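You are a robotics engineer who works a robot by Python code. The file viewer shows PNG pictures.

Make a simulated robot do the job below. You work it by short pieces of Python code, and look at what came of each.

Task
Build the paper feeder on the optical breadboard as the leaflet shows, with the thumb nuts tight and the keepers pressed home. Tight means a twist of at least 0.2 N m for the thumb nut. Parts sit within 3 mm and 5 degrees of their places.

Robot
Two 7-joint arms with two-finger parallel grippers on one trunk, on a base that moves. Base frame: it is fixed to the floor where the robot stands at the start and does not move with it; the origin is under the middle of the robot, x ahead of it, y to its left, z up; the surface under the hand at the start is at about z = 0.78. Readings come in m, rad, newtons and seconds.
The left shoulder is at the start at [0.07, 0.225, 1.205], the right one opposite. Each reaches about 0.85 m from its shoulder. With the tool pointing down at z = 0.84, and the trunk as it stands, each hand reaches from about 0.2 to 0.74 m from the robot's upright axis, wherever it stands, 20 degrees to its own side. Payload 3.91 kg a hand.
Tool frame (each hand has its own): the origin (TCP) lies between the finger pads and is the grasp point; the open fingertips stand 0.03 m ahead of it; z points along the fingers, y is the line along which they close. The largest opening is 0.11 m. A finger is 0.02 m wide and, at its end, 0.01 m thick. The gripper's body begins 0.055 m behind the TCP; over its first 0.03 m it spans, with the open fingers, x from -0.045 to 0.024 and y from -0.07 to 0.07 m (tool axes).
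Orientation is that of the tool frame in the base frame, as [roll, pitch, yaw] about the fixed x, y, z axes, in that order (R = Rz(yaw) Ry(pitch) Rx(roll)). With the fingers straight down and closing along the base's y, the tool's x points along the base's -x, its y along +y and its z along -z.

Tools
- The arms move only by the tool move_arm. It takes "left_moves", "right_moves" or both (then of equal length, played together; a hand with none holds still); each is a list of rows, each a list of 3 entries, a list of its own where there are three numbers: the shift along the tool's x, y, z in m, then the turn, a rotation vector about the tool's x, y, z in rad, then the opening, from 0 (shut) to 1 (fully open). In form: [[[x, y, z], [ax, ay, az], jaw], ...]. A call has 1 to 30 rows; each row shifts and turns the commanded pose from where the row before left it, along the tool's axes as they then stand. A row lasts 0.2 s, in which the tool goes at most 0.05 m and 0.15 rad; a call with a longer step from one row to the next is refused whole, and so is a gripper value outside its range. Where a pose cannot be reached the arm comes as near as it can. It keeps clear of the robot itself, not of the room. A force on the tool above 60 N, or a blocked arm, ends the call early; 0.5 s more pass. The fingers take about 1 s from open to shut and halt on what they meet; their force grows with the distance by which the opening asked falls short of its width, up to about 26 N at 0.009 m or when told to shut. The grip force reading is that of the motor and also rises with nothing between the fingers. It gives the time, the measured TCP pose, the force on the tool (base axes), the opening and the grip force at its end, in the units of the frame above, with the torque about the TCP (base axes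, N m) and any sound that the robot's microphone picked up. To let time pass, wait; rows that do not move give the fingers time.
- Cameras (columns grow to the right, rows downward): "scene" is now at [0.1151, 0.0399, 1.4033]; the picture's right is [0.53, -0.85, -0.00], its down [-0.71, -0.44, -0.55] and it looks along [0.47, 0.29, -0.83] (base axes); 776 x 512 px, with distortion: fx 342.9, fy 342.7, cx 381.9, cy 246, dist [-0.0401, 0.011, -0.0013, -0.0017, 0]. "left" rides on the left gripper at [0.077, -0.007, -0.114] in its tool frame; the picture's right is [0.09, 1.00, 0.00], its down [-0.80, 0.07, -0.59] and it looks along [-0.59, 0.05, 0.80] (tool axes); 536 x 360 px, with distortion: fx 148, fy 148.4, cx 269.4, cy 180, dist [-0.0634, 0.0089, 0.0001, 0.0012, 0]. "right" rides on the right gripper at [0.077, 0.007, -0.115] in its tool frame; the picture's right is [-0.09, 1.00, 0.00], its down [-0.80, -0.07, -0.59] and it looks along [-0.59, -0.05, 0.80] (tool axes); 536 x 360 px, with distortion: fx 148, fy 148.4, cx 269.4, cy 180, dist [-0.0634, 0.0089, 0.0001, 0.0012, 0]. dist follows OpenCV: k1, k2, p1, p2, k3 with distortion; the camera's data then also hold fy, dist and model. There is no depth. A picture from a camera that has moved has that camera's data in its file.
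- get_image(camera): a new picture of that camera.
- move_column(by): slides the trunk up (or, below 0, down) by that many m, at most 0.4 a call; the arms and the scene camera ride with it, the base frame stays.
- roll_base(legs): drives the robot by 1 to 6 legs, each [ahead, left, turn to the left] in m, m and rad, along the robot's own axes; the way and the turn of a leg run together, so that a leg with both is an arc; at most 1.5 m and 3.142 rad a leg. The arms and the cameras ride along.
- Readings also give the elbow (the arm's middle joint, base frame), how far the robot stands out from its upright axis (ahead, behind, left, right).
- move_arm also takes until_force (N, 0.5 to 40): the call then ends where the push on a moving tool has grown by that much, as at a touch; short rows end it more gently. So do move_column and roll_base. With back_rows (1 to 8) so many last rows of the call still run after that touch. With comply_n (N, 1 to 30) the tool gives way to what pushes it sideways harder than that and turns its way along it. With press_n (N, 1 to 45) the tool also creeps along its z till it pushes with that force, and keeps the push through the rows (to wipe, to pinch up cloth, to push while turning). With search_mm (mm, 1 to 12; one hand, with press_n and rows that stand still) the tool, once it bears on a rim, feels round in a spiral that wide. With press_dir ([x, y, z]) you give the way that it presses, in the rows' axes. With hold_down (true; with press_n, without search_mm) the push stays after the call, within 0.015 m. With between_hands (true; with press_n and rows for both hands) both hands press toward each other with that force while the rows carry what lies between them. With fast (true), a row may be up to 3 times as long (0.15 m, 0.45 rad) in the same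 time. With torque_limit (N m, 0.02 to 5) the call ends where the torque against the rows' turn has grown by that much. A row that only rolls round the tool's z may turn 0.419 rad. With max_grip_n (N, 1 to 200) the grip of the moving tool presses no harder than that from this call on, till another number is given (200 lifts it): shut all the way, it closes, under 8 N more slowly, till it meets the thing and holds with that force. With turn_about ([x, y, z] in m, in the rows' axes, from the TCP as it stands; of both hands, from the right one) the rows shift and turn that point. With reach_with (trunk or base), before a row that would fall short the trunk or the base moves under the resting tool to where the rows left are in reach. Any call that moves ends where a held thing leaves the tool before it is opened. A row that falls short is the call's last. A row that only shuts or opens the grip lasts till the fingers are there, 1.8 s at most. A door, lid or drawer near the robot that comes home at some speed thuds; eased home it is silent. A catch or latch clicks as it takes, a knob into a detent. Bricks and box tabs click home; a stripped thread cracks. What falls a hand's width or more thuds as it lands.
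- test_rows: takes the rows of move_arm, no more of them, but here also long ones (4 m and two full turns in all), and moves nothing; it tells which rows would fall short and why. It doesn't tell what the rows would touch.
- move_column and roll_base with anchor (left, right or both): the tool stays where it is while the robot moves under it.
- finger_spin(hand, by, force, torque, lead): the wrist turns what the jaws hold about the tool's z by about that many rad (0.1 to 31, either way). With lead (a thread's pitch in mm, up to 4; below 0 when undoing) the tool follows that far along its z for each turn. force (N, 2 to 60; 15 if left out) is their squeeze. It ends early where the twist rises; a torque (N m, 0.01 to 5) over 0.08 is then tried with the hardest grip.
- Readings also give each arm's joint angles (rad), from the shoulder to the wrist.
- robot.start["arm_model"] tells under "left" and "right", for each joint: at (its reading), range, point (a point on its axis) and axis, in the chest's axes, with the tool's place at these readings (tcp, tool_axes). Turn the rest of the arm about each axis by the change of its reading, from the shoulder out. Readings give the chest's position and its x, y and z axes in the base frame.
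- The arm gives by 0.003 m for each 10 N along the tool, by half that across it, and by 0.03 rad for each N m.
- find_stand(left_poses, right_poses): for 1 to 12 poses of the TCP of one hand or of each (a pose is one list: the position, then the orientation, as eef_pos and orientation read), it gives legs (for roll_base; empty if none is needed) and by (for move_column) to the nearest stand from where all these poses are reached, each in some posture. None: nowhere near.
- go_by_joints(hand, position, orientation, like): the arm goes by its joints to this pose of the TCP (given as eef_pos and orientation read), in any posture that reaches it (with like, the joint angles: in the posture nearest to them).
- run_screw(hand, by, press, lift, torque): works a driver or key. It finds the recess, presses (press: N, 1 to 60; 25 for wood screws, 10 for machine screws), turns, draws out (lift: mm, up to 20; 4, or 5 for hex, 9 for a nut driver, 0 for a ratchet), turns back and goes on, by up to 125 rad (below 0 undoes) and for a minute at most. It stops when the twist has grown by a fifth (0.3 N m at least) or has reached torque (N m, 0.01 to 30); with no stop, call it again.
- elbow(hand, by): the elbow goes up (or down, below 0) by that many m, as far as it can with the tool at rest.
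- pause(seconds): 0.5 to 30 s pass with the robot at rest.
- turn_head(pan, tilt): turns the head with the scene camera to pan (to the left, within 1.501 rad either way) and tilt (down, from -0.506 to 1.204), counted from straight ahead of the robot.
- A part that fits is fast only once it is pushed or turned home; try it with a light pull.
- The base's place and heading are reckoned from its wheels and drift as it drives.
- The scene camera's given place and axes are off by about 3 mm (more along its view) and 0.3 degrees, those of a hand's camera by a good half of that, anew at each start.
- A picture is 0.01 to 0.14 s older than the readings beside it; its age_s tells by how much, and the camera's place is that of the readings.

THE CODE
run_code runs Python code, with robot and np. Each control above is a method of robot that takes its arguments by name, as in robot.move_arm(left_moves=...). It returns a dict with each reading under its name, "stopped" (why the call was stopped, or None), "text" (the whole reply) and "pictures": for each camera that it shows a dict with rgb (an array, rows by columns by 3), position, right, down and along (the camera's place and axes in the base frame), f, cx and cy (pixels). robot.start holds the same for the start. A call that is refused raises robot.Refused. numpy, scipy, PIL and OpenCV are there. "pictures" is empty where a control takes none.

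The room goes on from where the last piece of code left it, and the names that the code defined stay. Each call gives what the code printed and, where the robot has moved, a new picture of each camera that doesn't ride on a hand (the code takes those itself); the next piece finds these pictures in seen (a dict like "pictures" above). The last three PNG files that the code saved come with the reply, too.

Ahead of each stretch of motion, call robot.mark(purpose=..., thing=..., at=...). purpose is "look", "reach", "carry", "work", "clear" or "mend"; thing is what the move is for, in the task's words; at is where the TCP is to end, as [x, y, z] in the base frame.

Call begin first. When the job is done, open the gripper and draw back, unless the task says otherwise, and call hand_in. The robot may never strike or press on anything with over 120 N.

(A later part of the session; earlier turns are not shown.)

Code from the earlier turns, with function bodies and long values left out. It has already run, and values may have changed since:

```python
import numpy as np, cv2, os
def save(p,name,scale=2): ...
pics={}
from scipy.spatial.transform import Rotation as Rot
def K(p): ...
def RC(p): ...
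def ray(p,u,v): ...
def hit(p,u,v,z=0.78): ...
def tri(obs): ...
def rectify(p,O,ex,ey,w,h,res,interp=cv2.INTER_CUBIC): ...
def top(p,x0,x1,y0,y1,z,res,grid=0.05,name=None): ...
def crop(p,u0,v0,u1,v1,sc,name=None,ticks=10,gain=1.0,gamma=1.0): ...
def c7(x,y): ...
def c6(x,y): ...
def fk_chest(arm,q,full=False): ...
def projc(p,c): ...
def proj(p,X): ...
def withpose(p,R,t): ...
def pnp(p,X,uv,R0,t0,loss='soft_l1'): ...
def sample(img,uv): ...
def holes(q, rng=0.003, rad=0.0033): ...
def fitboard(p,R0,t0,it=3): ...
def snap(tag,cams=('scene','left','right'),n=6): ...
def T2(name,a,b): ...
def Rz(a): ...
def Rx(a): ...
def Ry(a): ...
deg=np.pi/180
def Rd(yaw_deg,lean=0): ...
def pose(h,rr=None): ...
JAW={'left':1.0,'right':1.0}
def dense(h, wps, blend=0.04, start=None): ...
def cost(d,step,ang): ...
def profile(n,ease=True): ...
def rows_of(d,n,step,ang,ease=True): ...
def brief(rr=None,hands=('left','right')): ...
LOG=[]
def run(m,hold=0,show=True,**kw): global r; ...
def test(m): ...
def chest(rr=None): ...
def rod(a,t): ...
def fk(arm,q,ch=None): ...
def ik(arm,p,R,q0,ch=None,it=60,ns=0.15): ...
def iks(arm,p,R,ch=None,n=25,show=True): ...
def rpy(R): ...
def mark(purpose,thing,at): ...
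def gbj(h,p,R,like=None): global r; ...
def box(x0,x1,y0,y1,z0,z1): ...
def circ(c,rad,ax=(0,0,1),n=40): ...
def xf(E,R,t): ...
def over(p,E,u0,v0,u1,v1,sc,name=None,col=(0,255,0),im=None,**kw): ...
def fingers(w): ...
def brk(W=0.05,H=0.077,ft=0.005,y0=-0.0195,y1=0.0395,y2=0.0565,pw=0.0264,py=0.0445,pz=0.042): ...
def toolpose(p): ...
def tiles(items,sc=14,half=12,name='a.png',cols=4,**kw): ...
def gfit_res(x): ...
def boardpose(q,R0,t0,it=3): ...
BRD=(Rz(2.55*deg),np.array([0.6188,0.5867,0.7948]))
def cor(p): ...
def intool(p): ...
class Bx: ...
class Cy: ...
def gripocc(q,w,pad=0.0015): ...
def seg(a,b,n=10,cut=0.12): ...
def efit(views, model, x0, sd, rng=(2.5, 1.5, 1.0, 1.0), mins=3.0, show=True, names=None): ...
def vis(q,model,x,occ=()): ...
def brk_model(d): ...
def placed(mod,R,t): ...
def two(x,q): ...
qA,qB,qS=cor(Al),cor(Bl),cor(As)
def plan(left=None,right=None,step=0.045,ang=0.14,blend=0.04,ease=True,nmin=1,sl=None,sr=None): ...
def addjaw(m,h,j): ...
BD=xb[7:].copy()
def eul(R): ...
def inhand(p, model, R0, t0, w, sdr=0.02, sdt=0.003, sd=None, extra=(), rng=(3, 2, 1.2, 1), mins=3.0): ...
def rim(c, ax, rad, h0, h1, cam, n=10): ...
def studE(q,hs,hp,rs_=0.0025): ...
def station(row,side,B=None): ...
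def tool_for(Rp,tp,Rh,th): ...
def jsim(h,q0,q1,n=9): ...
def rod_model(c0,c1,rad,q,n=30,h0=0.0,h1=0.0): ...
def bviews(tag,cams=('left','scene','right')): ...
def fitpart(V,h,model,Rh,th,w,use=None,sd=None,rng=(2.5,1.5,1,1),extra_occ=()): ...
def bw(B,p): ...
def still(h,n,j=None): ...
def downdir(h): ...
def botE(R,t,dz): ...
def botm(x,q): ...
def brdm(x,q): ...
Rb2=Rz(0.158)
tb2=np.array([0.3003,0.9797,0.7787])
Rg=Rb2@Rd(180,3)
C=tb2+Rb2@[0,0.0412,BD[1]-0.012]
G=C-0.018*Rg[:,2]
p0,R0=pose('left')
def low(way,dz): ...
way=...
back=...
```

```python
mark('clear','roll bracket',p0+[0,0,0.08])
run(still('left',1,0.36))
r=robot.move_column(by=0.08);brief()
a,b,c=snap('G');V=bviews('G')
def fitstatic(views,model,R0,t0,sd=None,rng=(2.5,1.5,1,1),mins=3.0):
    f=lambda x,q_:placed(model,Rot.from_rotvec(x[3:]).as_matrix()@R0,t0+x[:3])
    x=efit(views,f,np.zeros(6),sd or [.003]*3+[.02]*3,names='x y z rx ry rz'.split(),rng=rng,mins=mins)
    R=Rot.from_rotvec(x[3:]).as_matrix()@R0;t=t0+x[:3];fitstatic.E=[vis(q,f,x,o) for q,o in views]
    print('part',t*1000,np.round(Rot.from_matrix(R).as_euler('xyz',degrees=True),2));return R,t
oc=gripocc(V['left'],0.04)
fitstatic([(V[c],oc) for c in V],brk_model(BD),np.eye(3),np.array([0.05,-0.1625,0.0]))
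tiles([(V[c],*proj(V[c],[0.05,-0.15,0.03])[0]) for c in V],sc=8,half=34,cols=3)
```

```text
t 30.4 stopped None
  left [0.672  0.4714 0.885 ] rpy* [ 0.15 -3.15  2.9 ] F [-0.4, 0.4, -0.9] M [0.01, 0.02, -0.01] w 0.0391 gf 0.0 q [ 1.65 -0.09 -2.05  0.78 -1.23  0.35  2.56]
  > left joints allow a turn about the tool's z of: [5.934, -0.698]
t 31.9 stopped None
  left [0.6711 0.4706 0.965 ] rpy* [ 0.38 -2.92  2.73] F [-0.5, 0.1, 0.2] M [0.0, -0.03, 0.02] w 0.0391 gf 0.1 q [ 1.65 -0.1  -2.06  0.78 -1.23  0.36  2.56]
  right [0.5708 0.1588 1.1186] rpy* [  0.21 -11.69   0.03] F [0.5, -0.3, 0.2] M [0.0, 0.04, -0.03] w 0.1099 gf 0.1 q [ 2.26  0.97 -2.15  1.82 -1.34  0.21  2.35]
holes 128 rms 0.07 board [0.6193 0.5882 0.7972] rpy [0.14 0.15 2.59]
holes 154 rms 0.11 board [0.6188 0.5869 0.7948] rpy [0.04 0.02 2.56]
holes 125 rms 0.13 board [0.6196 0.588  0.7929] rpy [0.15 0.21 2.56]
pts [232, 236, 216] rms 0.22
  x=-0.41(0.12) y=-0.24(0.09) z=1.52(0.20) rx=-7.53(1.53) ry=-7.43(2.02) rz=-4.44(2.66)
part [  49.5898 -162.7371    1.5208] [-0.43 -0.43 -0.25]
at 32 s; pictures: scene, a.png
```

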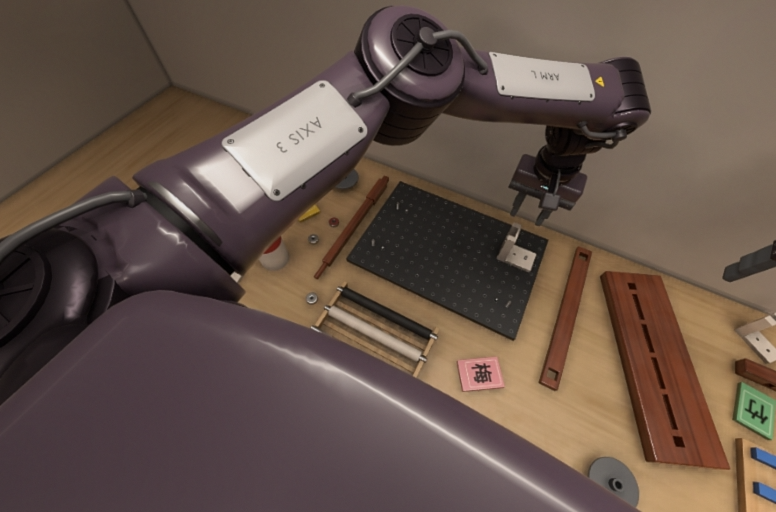

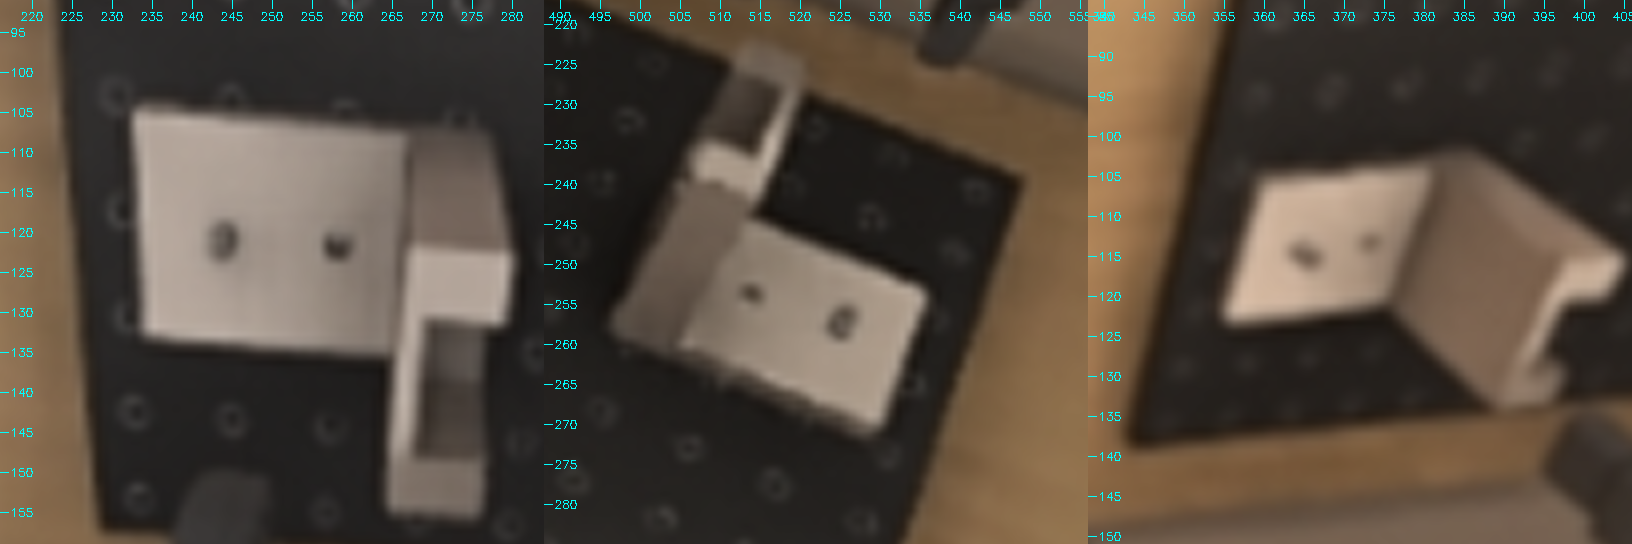

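```python
q=V['left'];d=ray(q,272,138.5);o=q['position'];print('pocket floor at far wall',o+d*(0.05+0.0132-o[0])/d[0])
m=plan(left=way);test(m)
mark('reach','roll bracket',G)
run(m,hold=1)
a,b=snap('H',('scene','left'));qH=cor(b)
Rb2,tb2=fitstatic([(qH,gripocc(qH,0.044))],brk_model(BD),Rb2,tb2,sd=[.003,.003,.003,.003,.003,.03],rng=(4,2.5,1.5,1))
over(qH,fitstatic.E[0],140,20,420,220,5,'a.png');
```

```text
pocket floor at far wall [ 0.0632 -0.1116  0.048 ]
23 rows: every row is in reach
t 38.0 stopped None
  left [0.2939 1.0225 0.9144] rpy* [  -0.09   -3.04 -170.89] F [0.5, -0.1, -0.3] M [0.0, 0.0, 0.02] w 0.043 gf 0.1 q [ 1.55  1.94 -1.91  1.8  -1.27 -0.07 -1.55]
  > left joints allow a turn about the tool's z of: [1.396, -4.538]
pts [220] rms 0.17
  x=-2.73(0.14) y=-1.72(0.13) z=0.66(0.37) rx=-2.06(1.59) ry=-0.89(1.69) rz=0.84(2.98)
part [297.5728 977.9845 779.3617] [-0.12 -0.03  9.1 ]
at 38 s; pictures: scene, a.png
```

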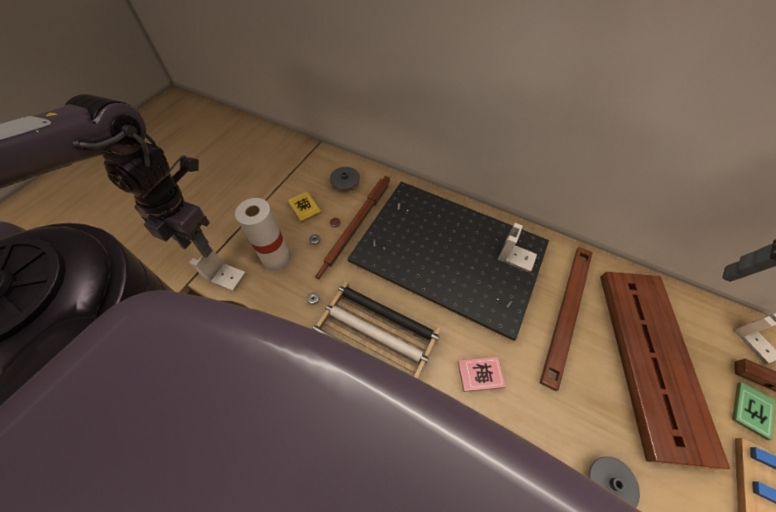

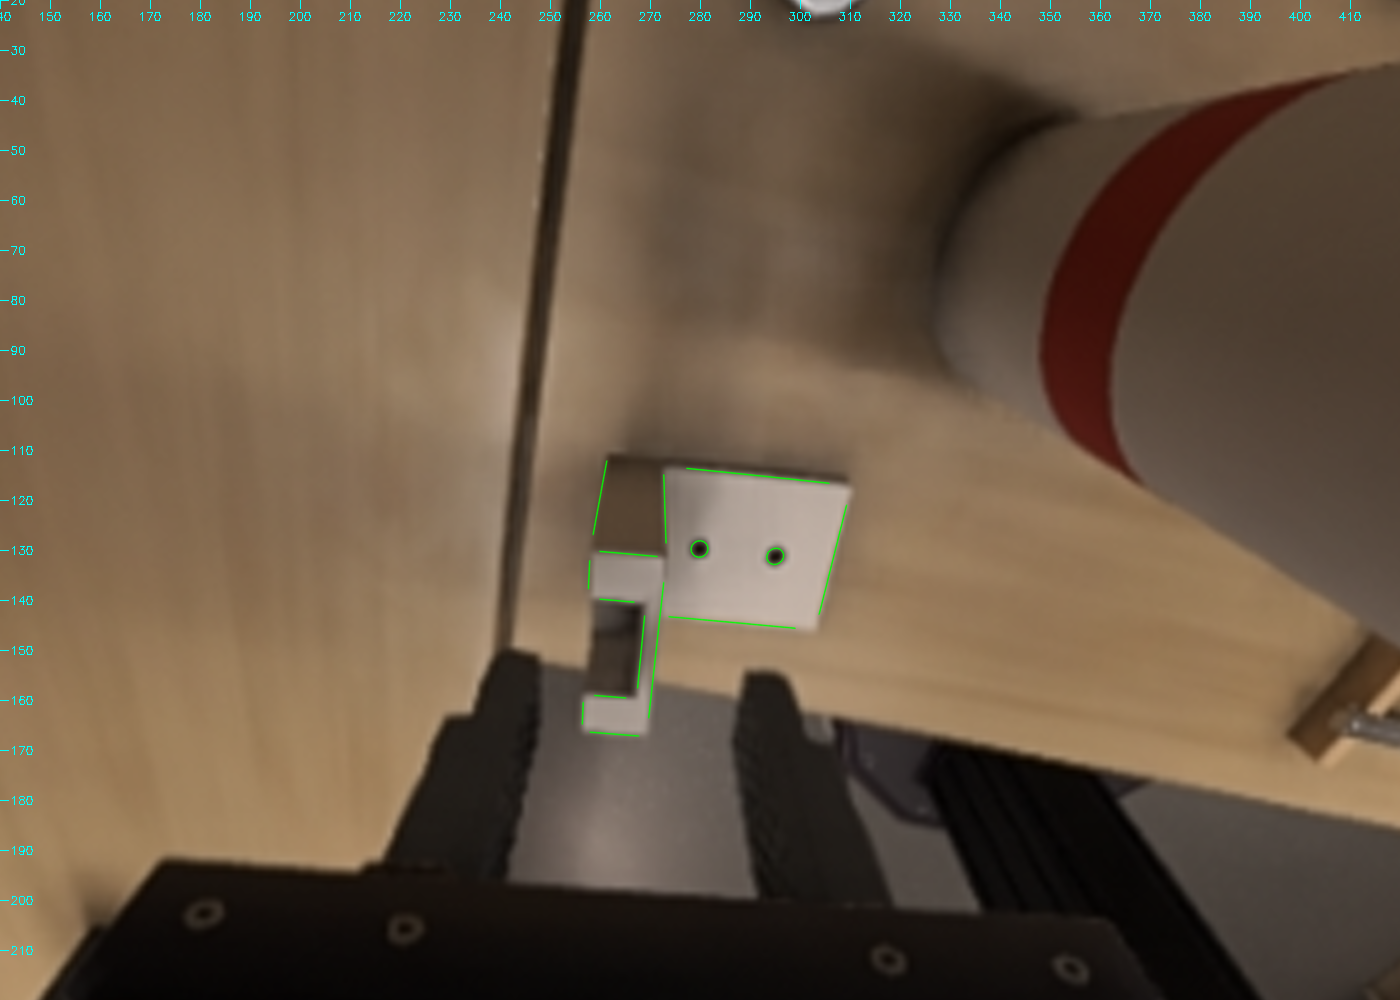

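```python
save(b,'b.png',3)
tb2m=np.array([0.2985,0.9786,0.7790]);Rb2=Rz(9.1*deg)
Rg=Rb2@Rd(180,3);C=tb2m+Rb2@[0,0.0412,BD[1]-0.012];G=C-0.018*Rg[:,2];print(G,qH['tcp'])
mark('reach','roll bracket',G)
m=plan(left=[(G-0.028*Rg[:,2],Rg,0.38),(G,Rg,0.38)],sl=qH,step=0.016,blend=0.01)
run(addjaw(m,'left',0.0),hold=1)
a,b=snap('I',('scene','left'));qI=cor(b)
Rh,th=inhand(b,brk_model(BD),qI['Rt'].T@Rb2,qI['Rt'].T@(tb2-qI['tcp']),0.004)
print(qI['tcp'],th,Rot.from_matrix(qI['Rt']@Rh).as_euler('xyz',degrees=True),qI['Rt']@th+qI['tcp'])
over(inhand.q,inhand.E,205,90,385,210,7,'a.png');
```

```text
[0.2929 1.0194 0.8681] [0.2934 1.0214 0.9151]
t 40.1 stopped None
  left [0.2955 1.0194 0.8672] rpy* [   0.55   -2.98 -171.29] F [0.6, -0.8, 0.6] M [0.06, -0.01, 0.01] w 0.0034 gf 26.3 q [ 1.5   1.86 -2.04  1.74 -1.08 -0.06 -1.55]
  > left joints allow a turn about the tool's z of: [1.396, -4.712]
pts [158] rms 0.14
  x=-0.06(0.16) y=-3.27(0.13) z=-1.19(0.35) rx=-12.97(2.02) ry=-0.58(2.54) rz=-8.57(3.59)
[0.2955 1.0171 0.8659] [0.0006 0.0412 0.0883] [-0.7432 -0.0365  8.6093] [0.298  0.9747 0.7782]
at 40 s; pictures: scene, b.png, a.png
```

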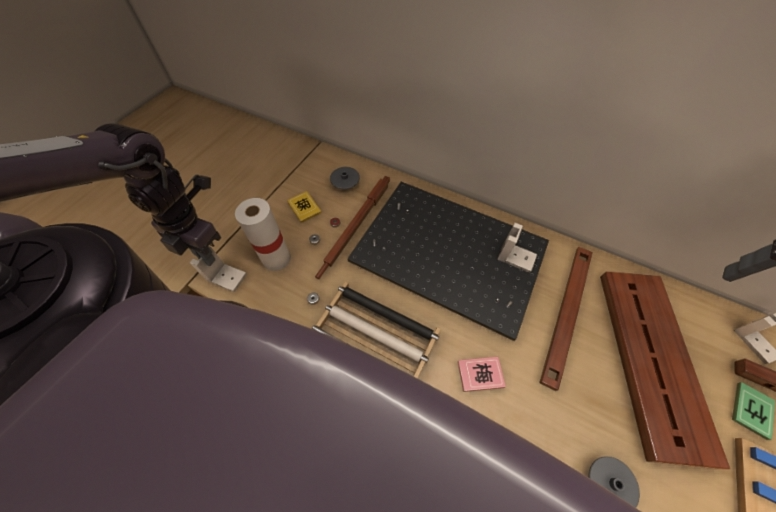

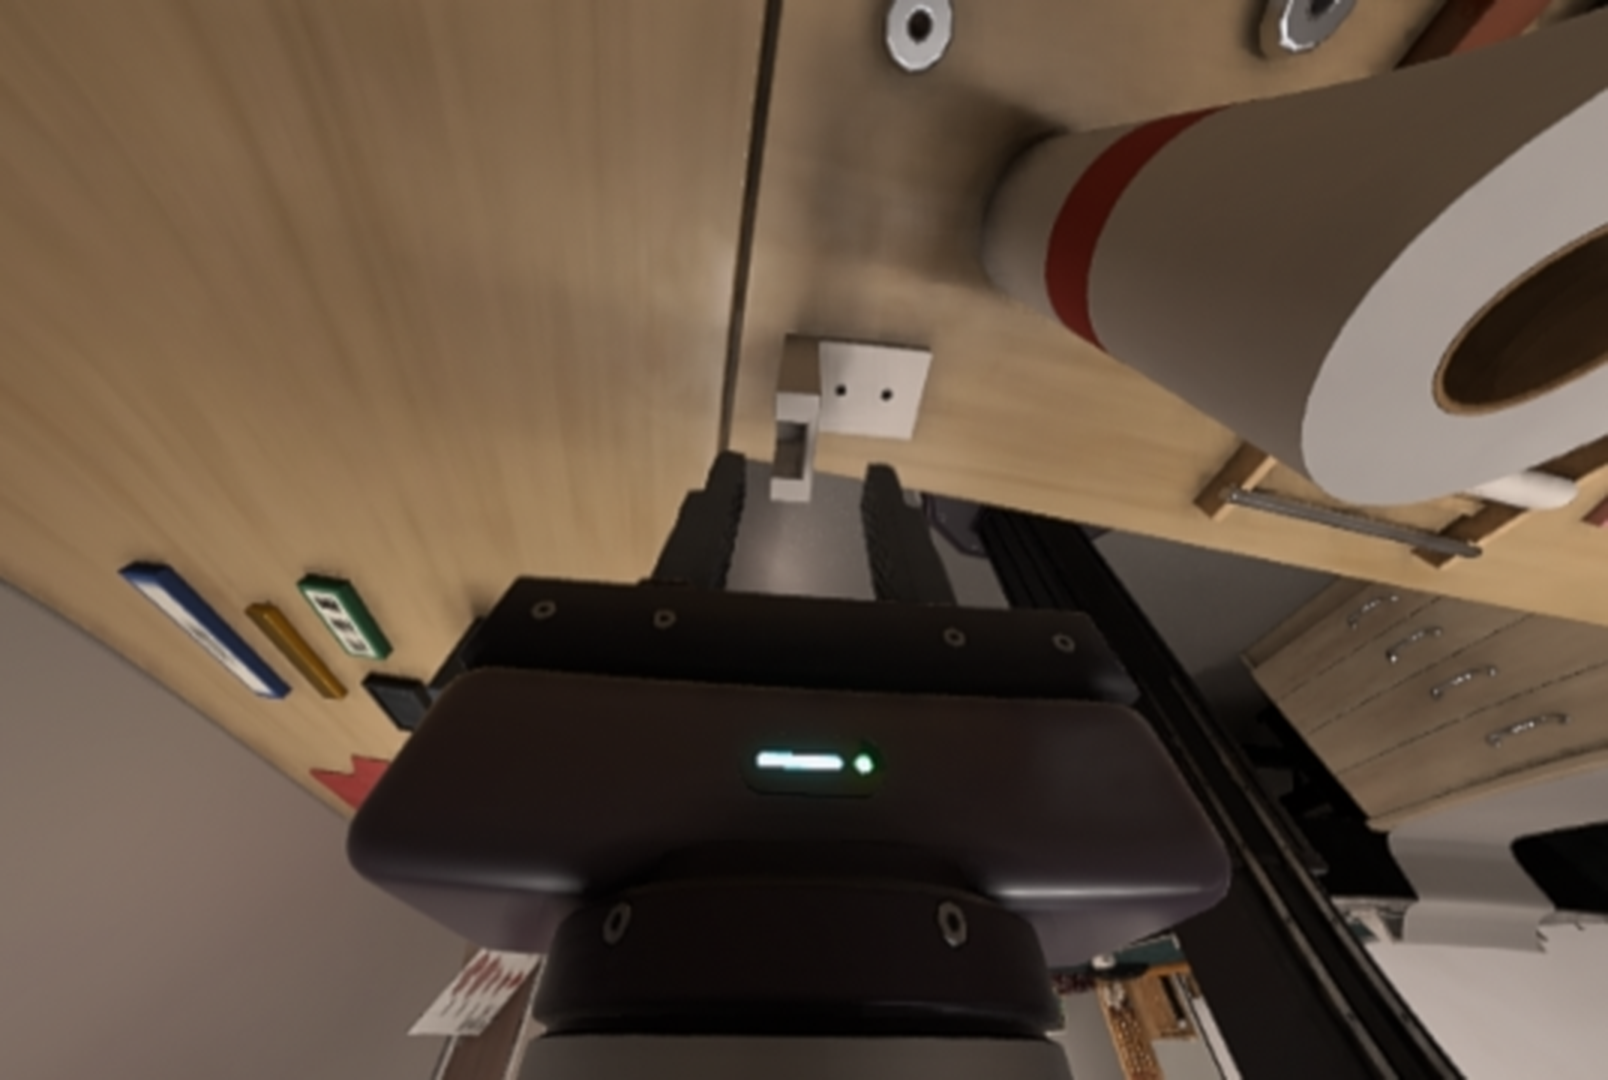

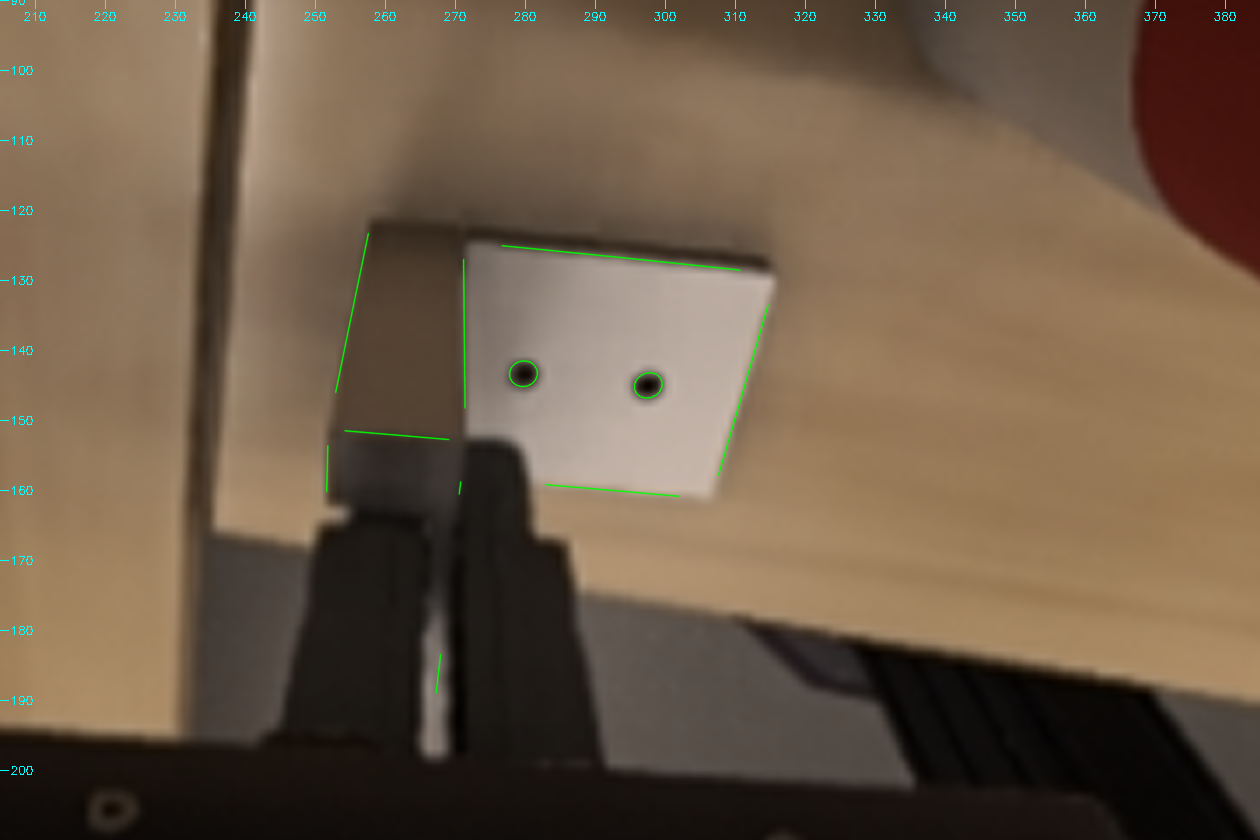

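```python
CMD={}
def run(m,hold=0,show=True,**kw):
    global r
    m={k:list(v)+[[[0,0,0],[0,0,0],v[-1][2]]]*hold for k,v in m.items()}
    n=len(next(iter(m.values())));r0=r
    for i in range(0,n,30):
        r=robot.move_arm(**{k:v[i:i+30] for k,v in m.items()},**kw);LOG.append({k:v for k,v in r.items() if k!='pictures'}|{'rows':{k:v[i:i+30] for k,v in m.items()},'kw':kw})
        for k,v in m.items(): JAW[k[:-6]]=v[min(i+29,n-1)][2]
        if r['stopped']: break
    for k,v in m.items():
        h=k[:-6]
        if r['stopped'] or any(a in kw for a in('press_n','comply_n','turn_about')): CMD.pop(h,None);continue
        p,R=CMD.get(h) or pose(h,r0)
        for a in v: p=p+R@a[0];R=R@Rot.from_rotvec(a[1]).as_matrix()
        CMD[h]=(p,R);pm,Rm=pose(h)
        if show: print('  meas-cmd',h,np.round((pm-p)*1000,1),np.round(Rot.from_matrix(Rm@R.T).as_rotvec()/deg,2))
    if show: brief(hands=[k[:-6] for k in m])
    return r
Rs2,ts2=station('rear',1)
Ph,Rhov=tool_for(Rs2,ts2+[0,0,0.031],Rh,th);print(Ph,eul(Rhov))
p0,R0=pose('left')
m=plan(left=[(p0+[0,0.005,0.05],),([0.40,1.085,0.925],Rd(-140,3)),([0.54,1.0,0.935],Rd(-80,3)),(Ph+[-0.01,0.03,0.025],Rhov),(Ph,)],step=0.04)
test(m)
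```

```text
[0.6595 0.71   0.9141] [-0.07 -3.03  2.82]
25 rows: every row is in reach
at 40 s; pictures: scene
```

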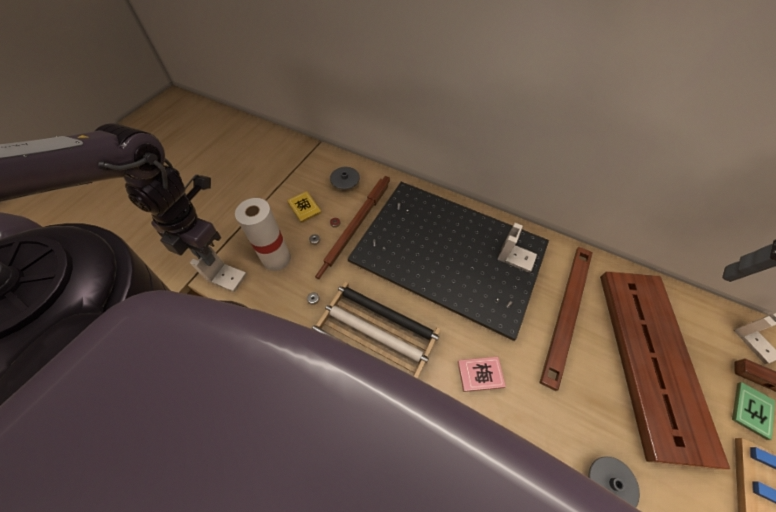

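```python
mark('carry','roll bracket',Ph-[0,0,0.031])
run(m,hold=1)
a,b,c=snap('J');V=bviews('J')
Rp,tp=fitpart(V,'left',brk_model(BD),Rh,th,0.004,use=['left'])
Rp,tp=fitpart(V,'left',brk_model(BD),Rh,th,0.004)
tiles([(V[c],*proj(V[c],tp+Rp@[0,0.015,0.03])[0],fitpart.E[c]) for c in V],sc=6,half=45,cols=3)
```

```text
meas-cmd left [ 1.2 -1.9  0.5] [ 0.34 -0.16  0.04]
t 45.8 stopped None
  left [0.6607 0.7081 0.9146] rpy* [ 0.26 -3.21  2.84] F [0.0, 0.6, -0.6] M [0.0, 0.03, -0.02] w 0.0033 gf 25.6 q [ 1.41  0.56 -1.66  1.06 -1.31 -0.07  2.13]
  > left joints allow a turn about the tool's z of: [5.585, -0.873]
holes 91 rms 0.08 board [0.6191 0.5878 0.7957] rpy [ 0.13 -0.03  2.53]
holes 141 rms 0.12 board [0.6189 0.5869 0.7946] rpy [ 0.03 -0.02  2.58]
holes 113 rms 0.15 board [0.618  0.5882 0.7935] rpy [0.1  0.33 2.72]
pts [163] rms 0.17
  x=-1.14(0.15) y=-0.06(0.12) z=-2.06(0.35) rx=0.70(1.85) ry=0.06(2.27) rz=5.64(3.58)
part in board [ 49.2058 160.7892  28.5402] [  -0.34    0.01 -179.56]
pts [162, 166, 103] rms 0.19
  x=-0.69(0.10) y=0.29(0.09) z=-3.22(0.15) rx=3.17(1.59) ry=-4.99(1.97) rz=19.51(2.67)
part in board [ 49.6621 161.1428  27.3831] [  -0.48    0.31 -178.76]
at 46 s; pictures: scene, a.png
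```

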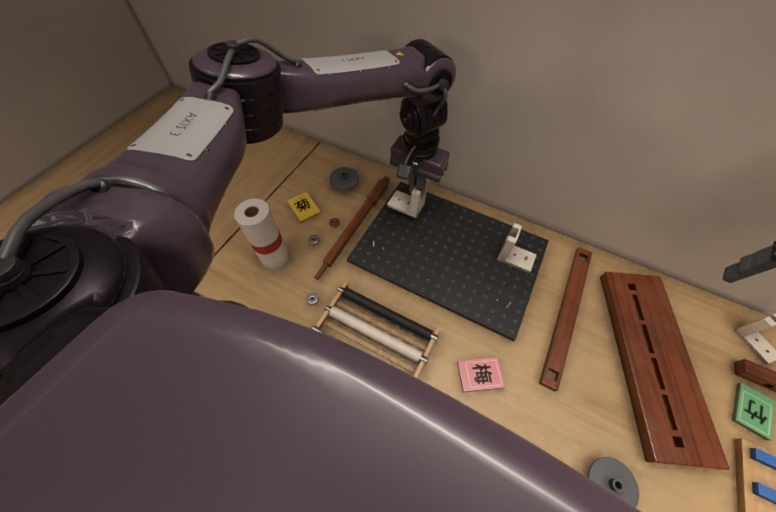

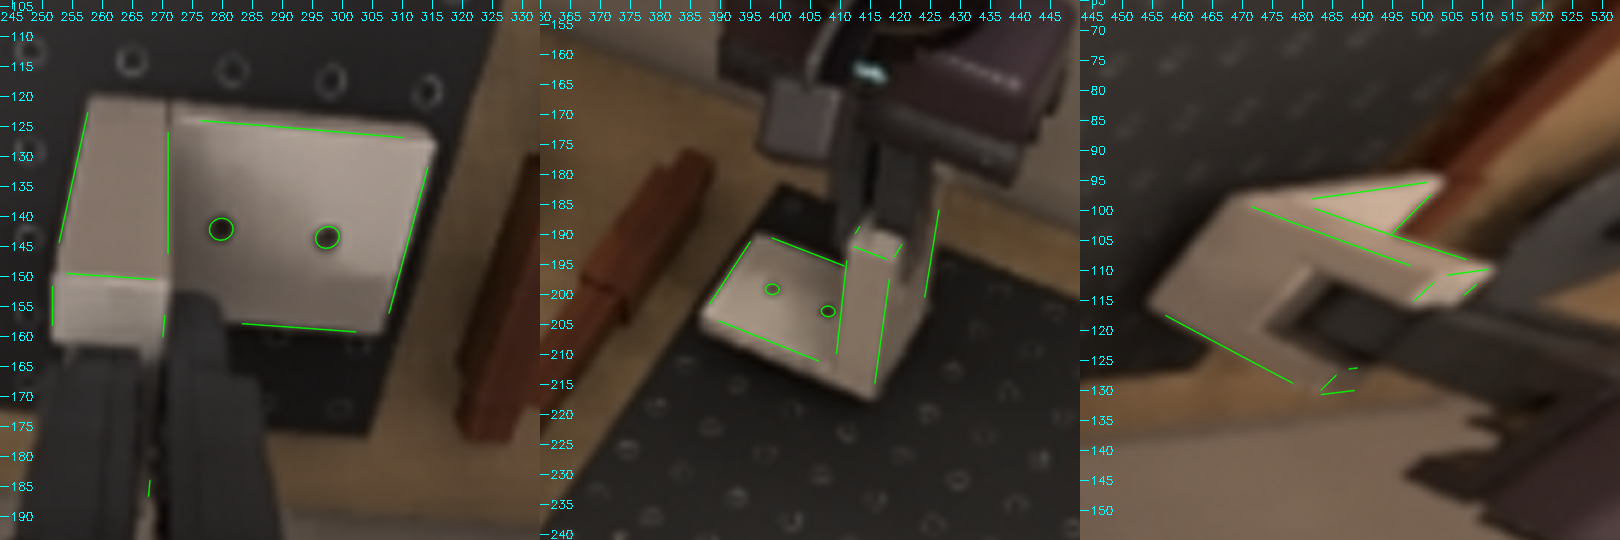

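```python
q=V['left'];Rp=Rz(-0.35*deg)@Rp;Rp=Rot.from_euler('xyz',[-0.3,0.15,Rot.from_matrix(Rp).as_euler('xyz',degrees=True)[2]],degrees=True).as_matrix()
Rh=q['Rt'].T@Rp;th=q['Rt'].T@(tp-q['tcp'])
p1,R1_=tool_for(Rz(np.pi),np.array([0.0498,0.1625,0.0255]),Rh,th)
mark('carry','roll bracket',bw(BRD,p1-[0,0,0.025]))
m=plan(left=[(p1,R1_),(p1-[0,0,0.029],)],sl=q,step=0.003,blend=0.0005,ease=False)
run(m,until_force=6)
a,b,c=snap('K');V=bviews('K');Rp,tp=fitpart(V,'left',brk_model(BD),Rh,th,0.004)
tiles([(V[c],*proj(V[c],tp+Rp@[0,0.015,0.03])[0]) for c in V],sc=6,half=45,cols=3)
```

```text
t 48.5 stopped stopped in row 11 (left hand): the force on the tool changed by as much as was asked; the commanded pose now lies on the row's line, as far along as the tool got
  left [0.6616 0.7106 0.8897] rpy* [ 0.15 -2.58  2.33] F [-1.2, -0.3, -0.4] M [-0.08, 0.09, 0.02] w 0.0033 gf 25.9 q [ 1.37  0.54 -1.66  0.99 -1.27 -0.06  2.08]
  > left joints allow a turn about the tool's z of: [5.585, -1.047]
  > stopped in row 11 (left hand): the force on the tool changed by as much as was asked; the commanded pose now lies on the row's line, as far along as the tool got
holes 89 rms 0.08 board [0.6199 0.588  0.7951] rpy [ 0.1  -0.21  2.52]
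holes 137 rms 0.11 board [0.6189 0.5869 0.7946] rpy [ 0.02 -0.01  2.56]
holes 112 rms 0.14 board [0.6196 0.5873 0.7942] rpy [0.12 0.28 2.57]
pts [157, 170, 114] rms 0.21
  x=0.01(0.10) y=-0.01(0.09) z=-0.18(0.17) rx=2.59(1.65) ry=-2.90(1.98) rz=8.93(2.78)
part in board [ 49.6823 162.7437   1.3133] [  -0.15   -0.23 -179.13]
at 49 s; pictures: scene, a.png
```

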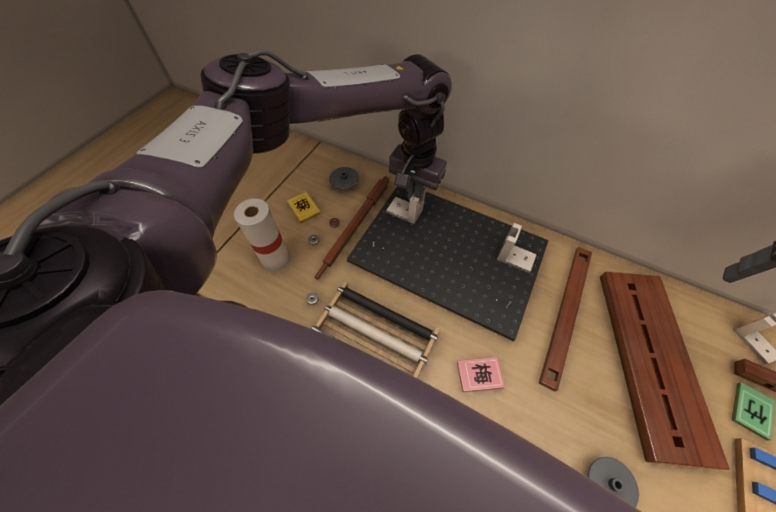

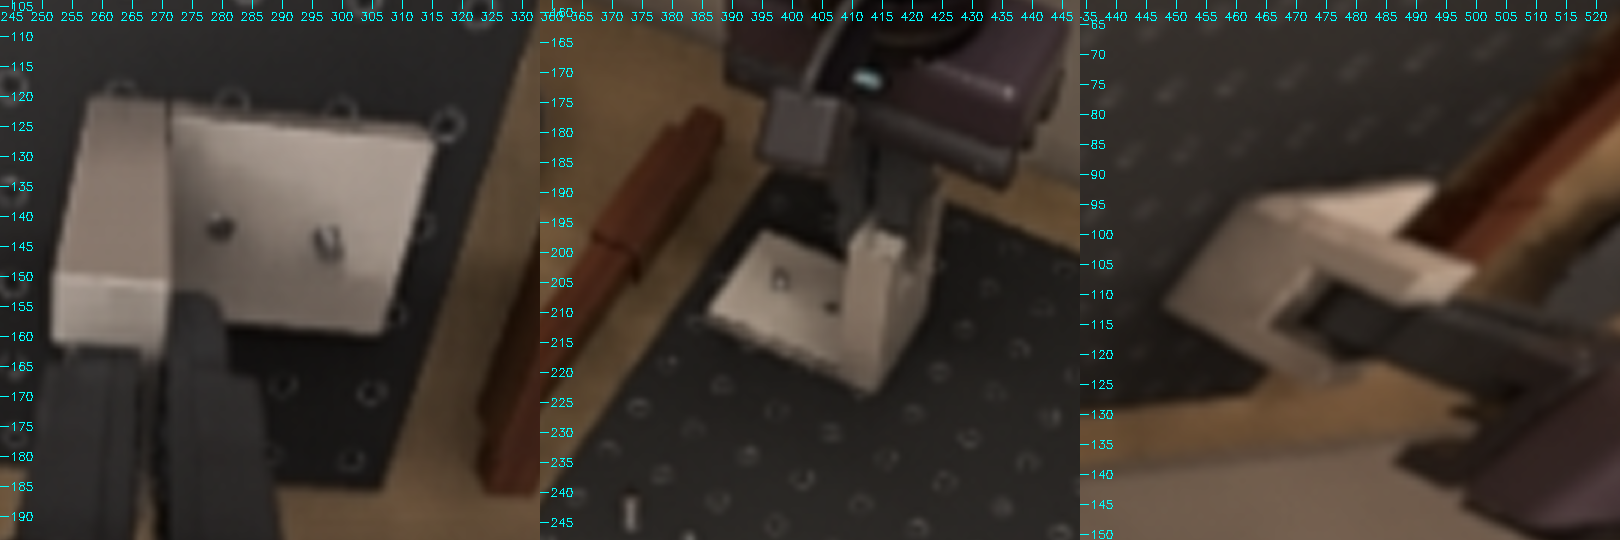

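```python
for k in('s_scene','leaf1','s_left','s_right'): pics[k]['cam']={'s_left':'left','s_right':'right'}.get(k,'scene')
q0s,qls=cor(pics['s_scene']),cor(pics['leaf1']);qBr=cor(pics['B_right']);qKr=cor(pics['K_right'])
boardpose(q0s,*BRD);boardpose(cor(pics['s_left']),*BRD)
def c5a(x,y): return (470+x/5,160+y/5)
def c5b(x,y): return (90+x/5,190+y/5)
for nm_,a in [('R1 stud',(491,293)),('R1 pin',(457,251)),('R1 corner',(480,338)),('R1 in near',(408,235)),('R1 in far',(465,220)),('R2 stud',(934,410)),('R2 pin',(877,378)),('R2 c near',(957,463)),('R2 c far',(991,412)),('R2 in near',(828,390))]:
    print(nm_,hit(q0s,*c5a(*a),0.789))
print('wall',[hit(q0s,u/2,v/2,0.779) for u,v in[(1200,418),(1400,488),(900,292),(700,222)]])
crop(qBr,90,135,230,205,10,'a.png');crop(qKr,90,135,230,205,10,'b.png')
```

```text
holes 39 rms 0.42 board [0.6306 0.6016 0.7854] rpy [-2.61 -0.46  0.38]
holes 7 rms 0.20 board [0.6086 0.5765 0.8091] rpy [1.17 0.94 1.28]
R1 stud [ 0.7394 -0.0691  0.789 ]
R1 pin [ 0.7557 -0.049   0.789 ]
R1 corner [ 0.7111 -0.0716  0.789 ]
R1 in near [ 0.7531 -0.0266  0.789 ]
R1 in far [ 0.7765 -0.0471  0.789 ]
R2 stud [ 0.7786 -0.2554  0.789 ]
R2 pin [ 0.7835 -0.2306  0.789 ]
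R2 c near [ 0.7541 -0.2679  0.789 ]
R2 c far [ 0.791  -0.2776  0.789 ]
R2 in near [ 0.7649 -0.2126  0.789 ]
wall [array([ 0.8192, -0.1287,  0.779 ]), array([ 0.8359, -0.3461,  0.779 ]), array([0.83  , 0.2681, 0.779 ]), array([0.8152, 0.5832, 0.779 ])]
at 49 s; pictures: a.png, b.png
```

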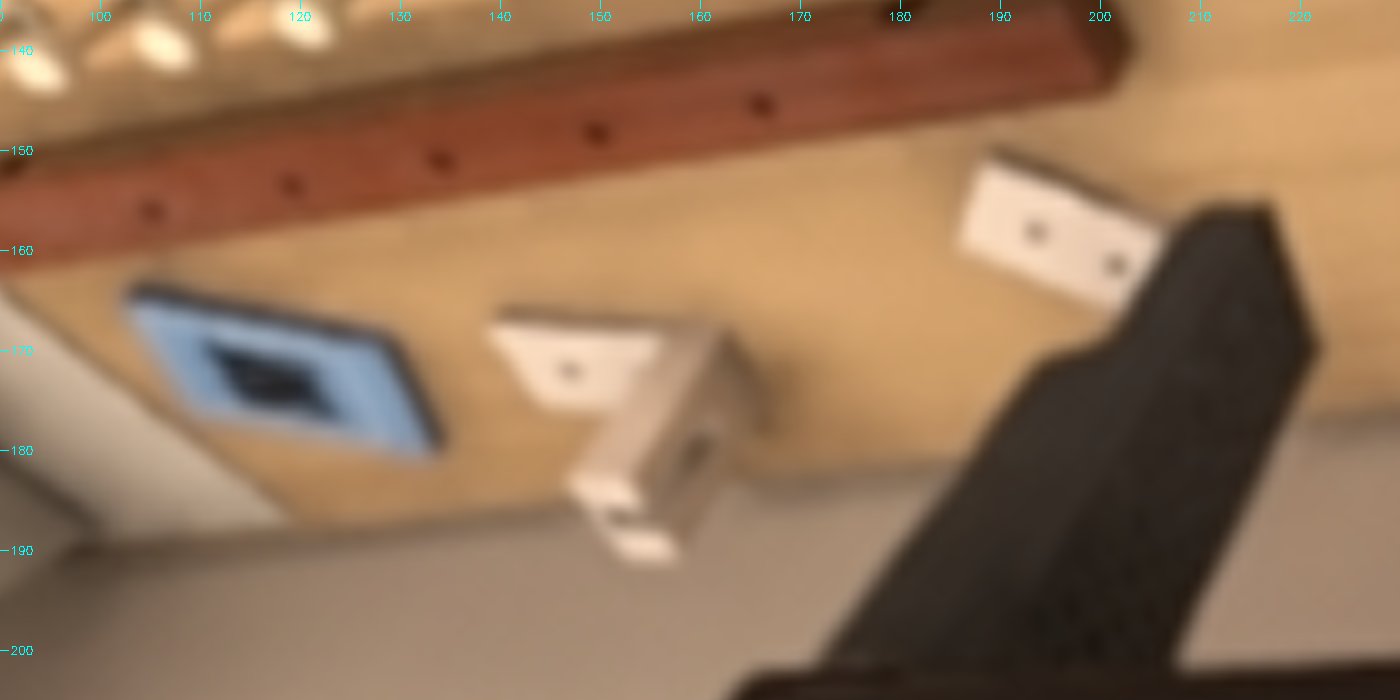

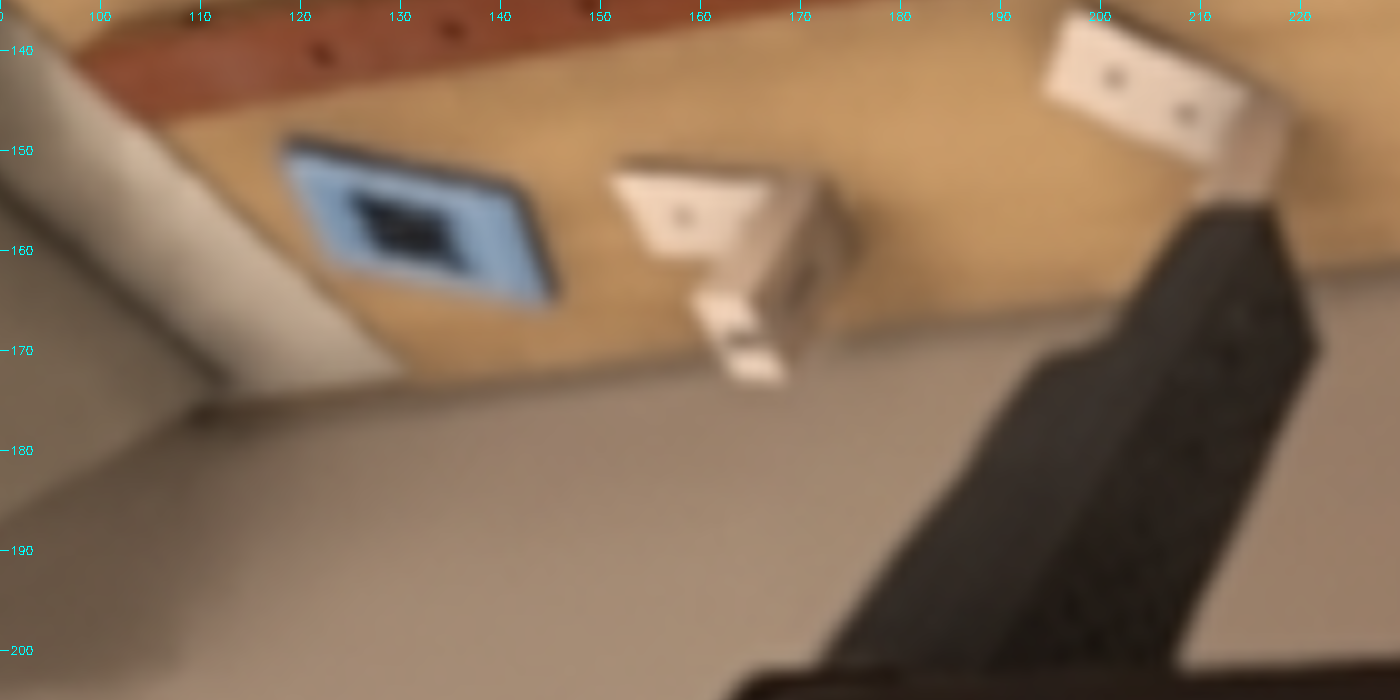

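```python
qKs=cor(pics['K_scene'])
crop(qS,100,0,420,170,4,'a.png',ticks=20,gamma=0.6)
crop(qA,400,160,536,280,8,'b.png',gamma=0.6)
crop(cor(pics['D_left']),0,150,536,230,3,'c.png',ticks=20,gamma=0.7)
print(tri([(qS,161,64.5),(qA,460,200.5),(qKs,172,85)]))
print('edge',[hit(qBr,u,v,0.779) for u,v in[(120,187.3),(170,182.0),(226,176.8)]])
qD=cor(pics['D_left'])
print([hit(qD,u/3,v/3,0.779) for u,v in[(100,522),(450,538),(1000,563),(1400,592)]])
```

```text
(array([0.7409, 1.6944, 0.7928]), [array([-1. , -2.7]), array([-1.6, -1.7]), array([ 0.1, -0.1])])
edge [array([ 0.8448, -0.4492,  0.779 ]), array([ 0.8373, -0.2253,  0.779 ]), array([ 0.8331, -0.0107,  0.779 ])]
[array([ 0.8377, -0.0622,  0.779 ]), array([0.8188, 0.2214, 0.779 ]), array([0.7925, 0.629 , 0.779 ]), array([0.7827, 1.0029, 0.779 ])]
at 49 s; pictures: a.png, b.png, c.png
```

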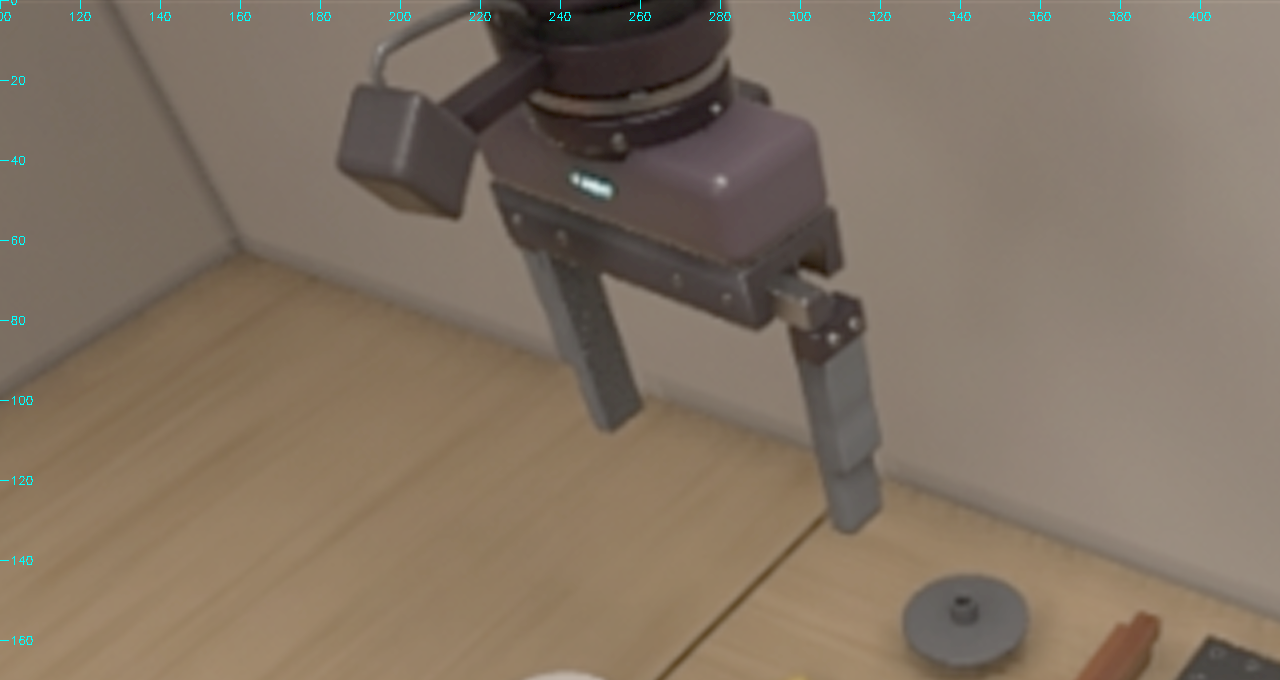

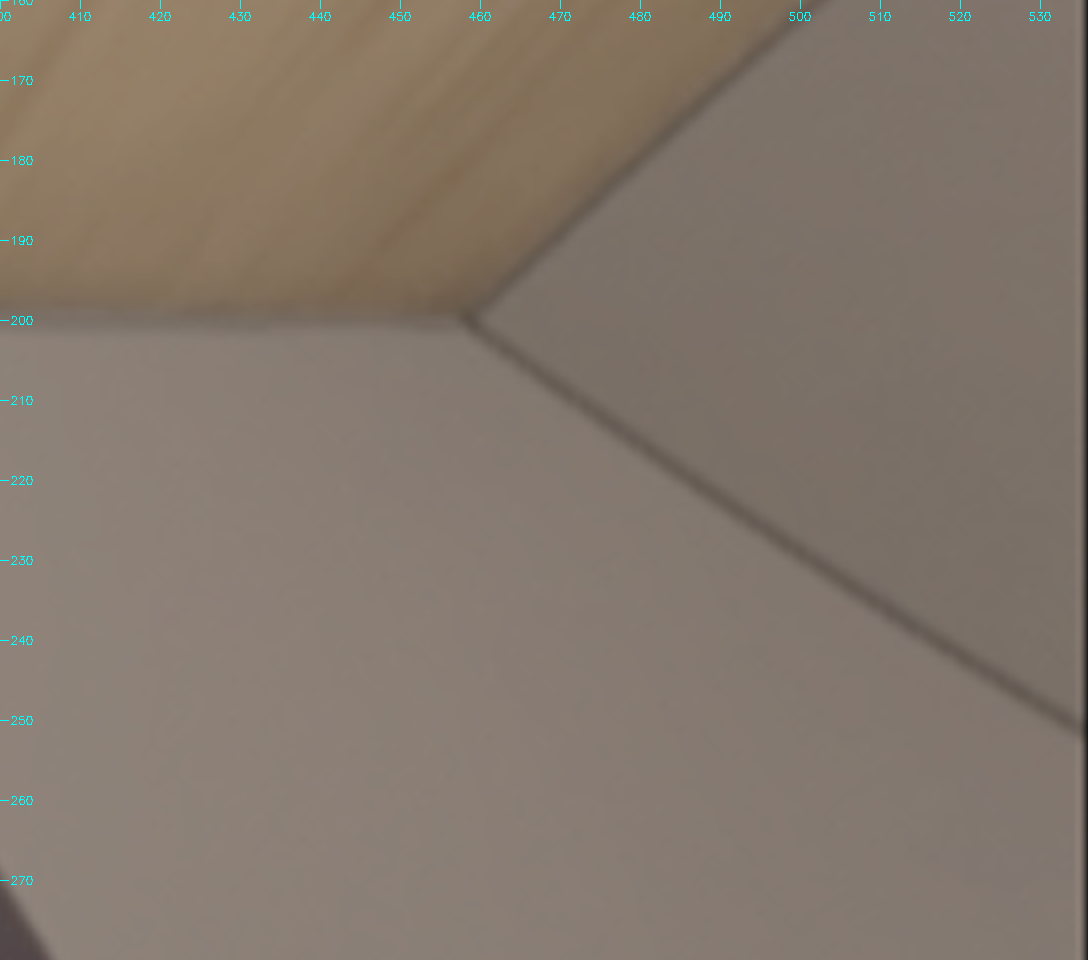

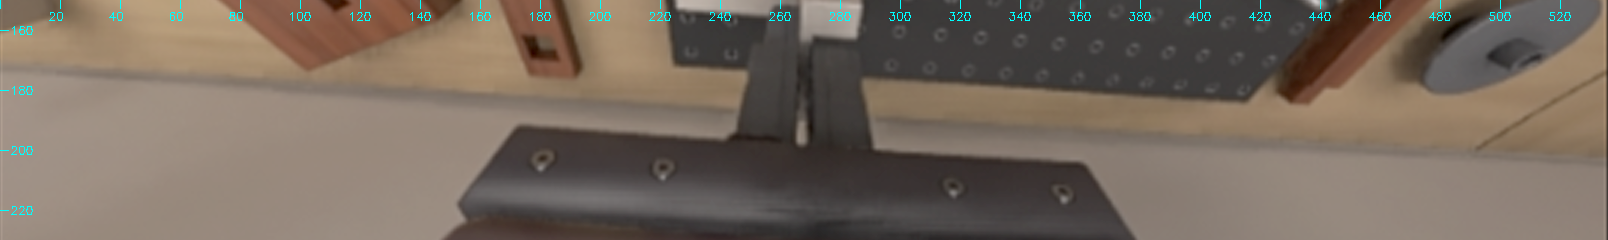

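```python
top(qKr,0.4,0.85,-0.9,0.0,0.785,0.0007,name='a.png')
crop(qls,380,120,470,260,9,'b.png',gamma=0.8)
top(cor(pics['s_right']),0.25,0.85,-1.0,0.0,0.785,0.0007,name='c.png');
```

```text
at 49 s; pictures: a.png, b.png, c.png
```

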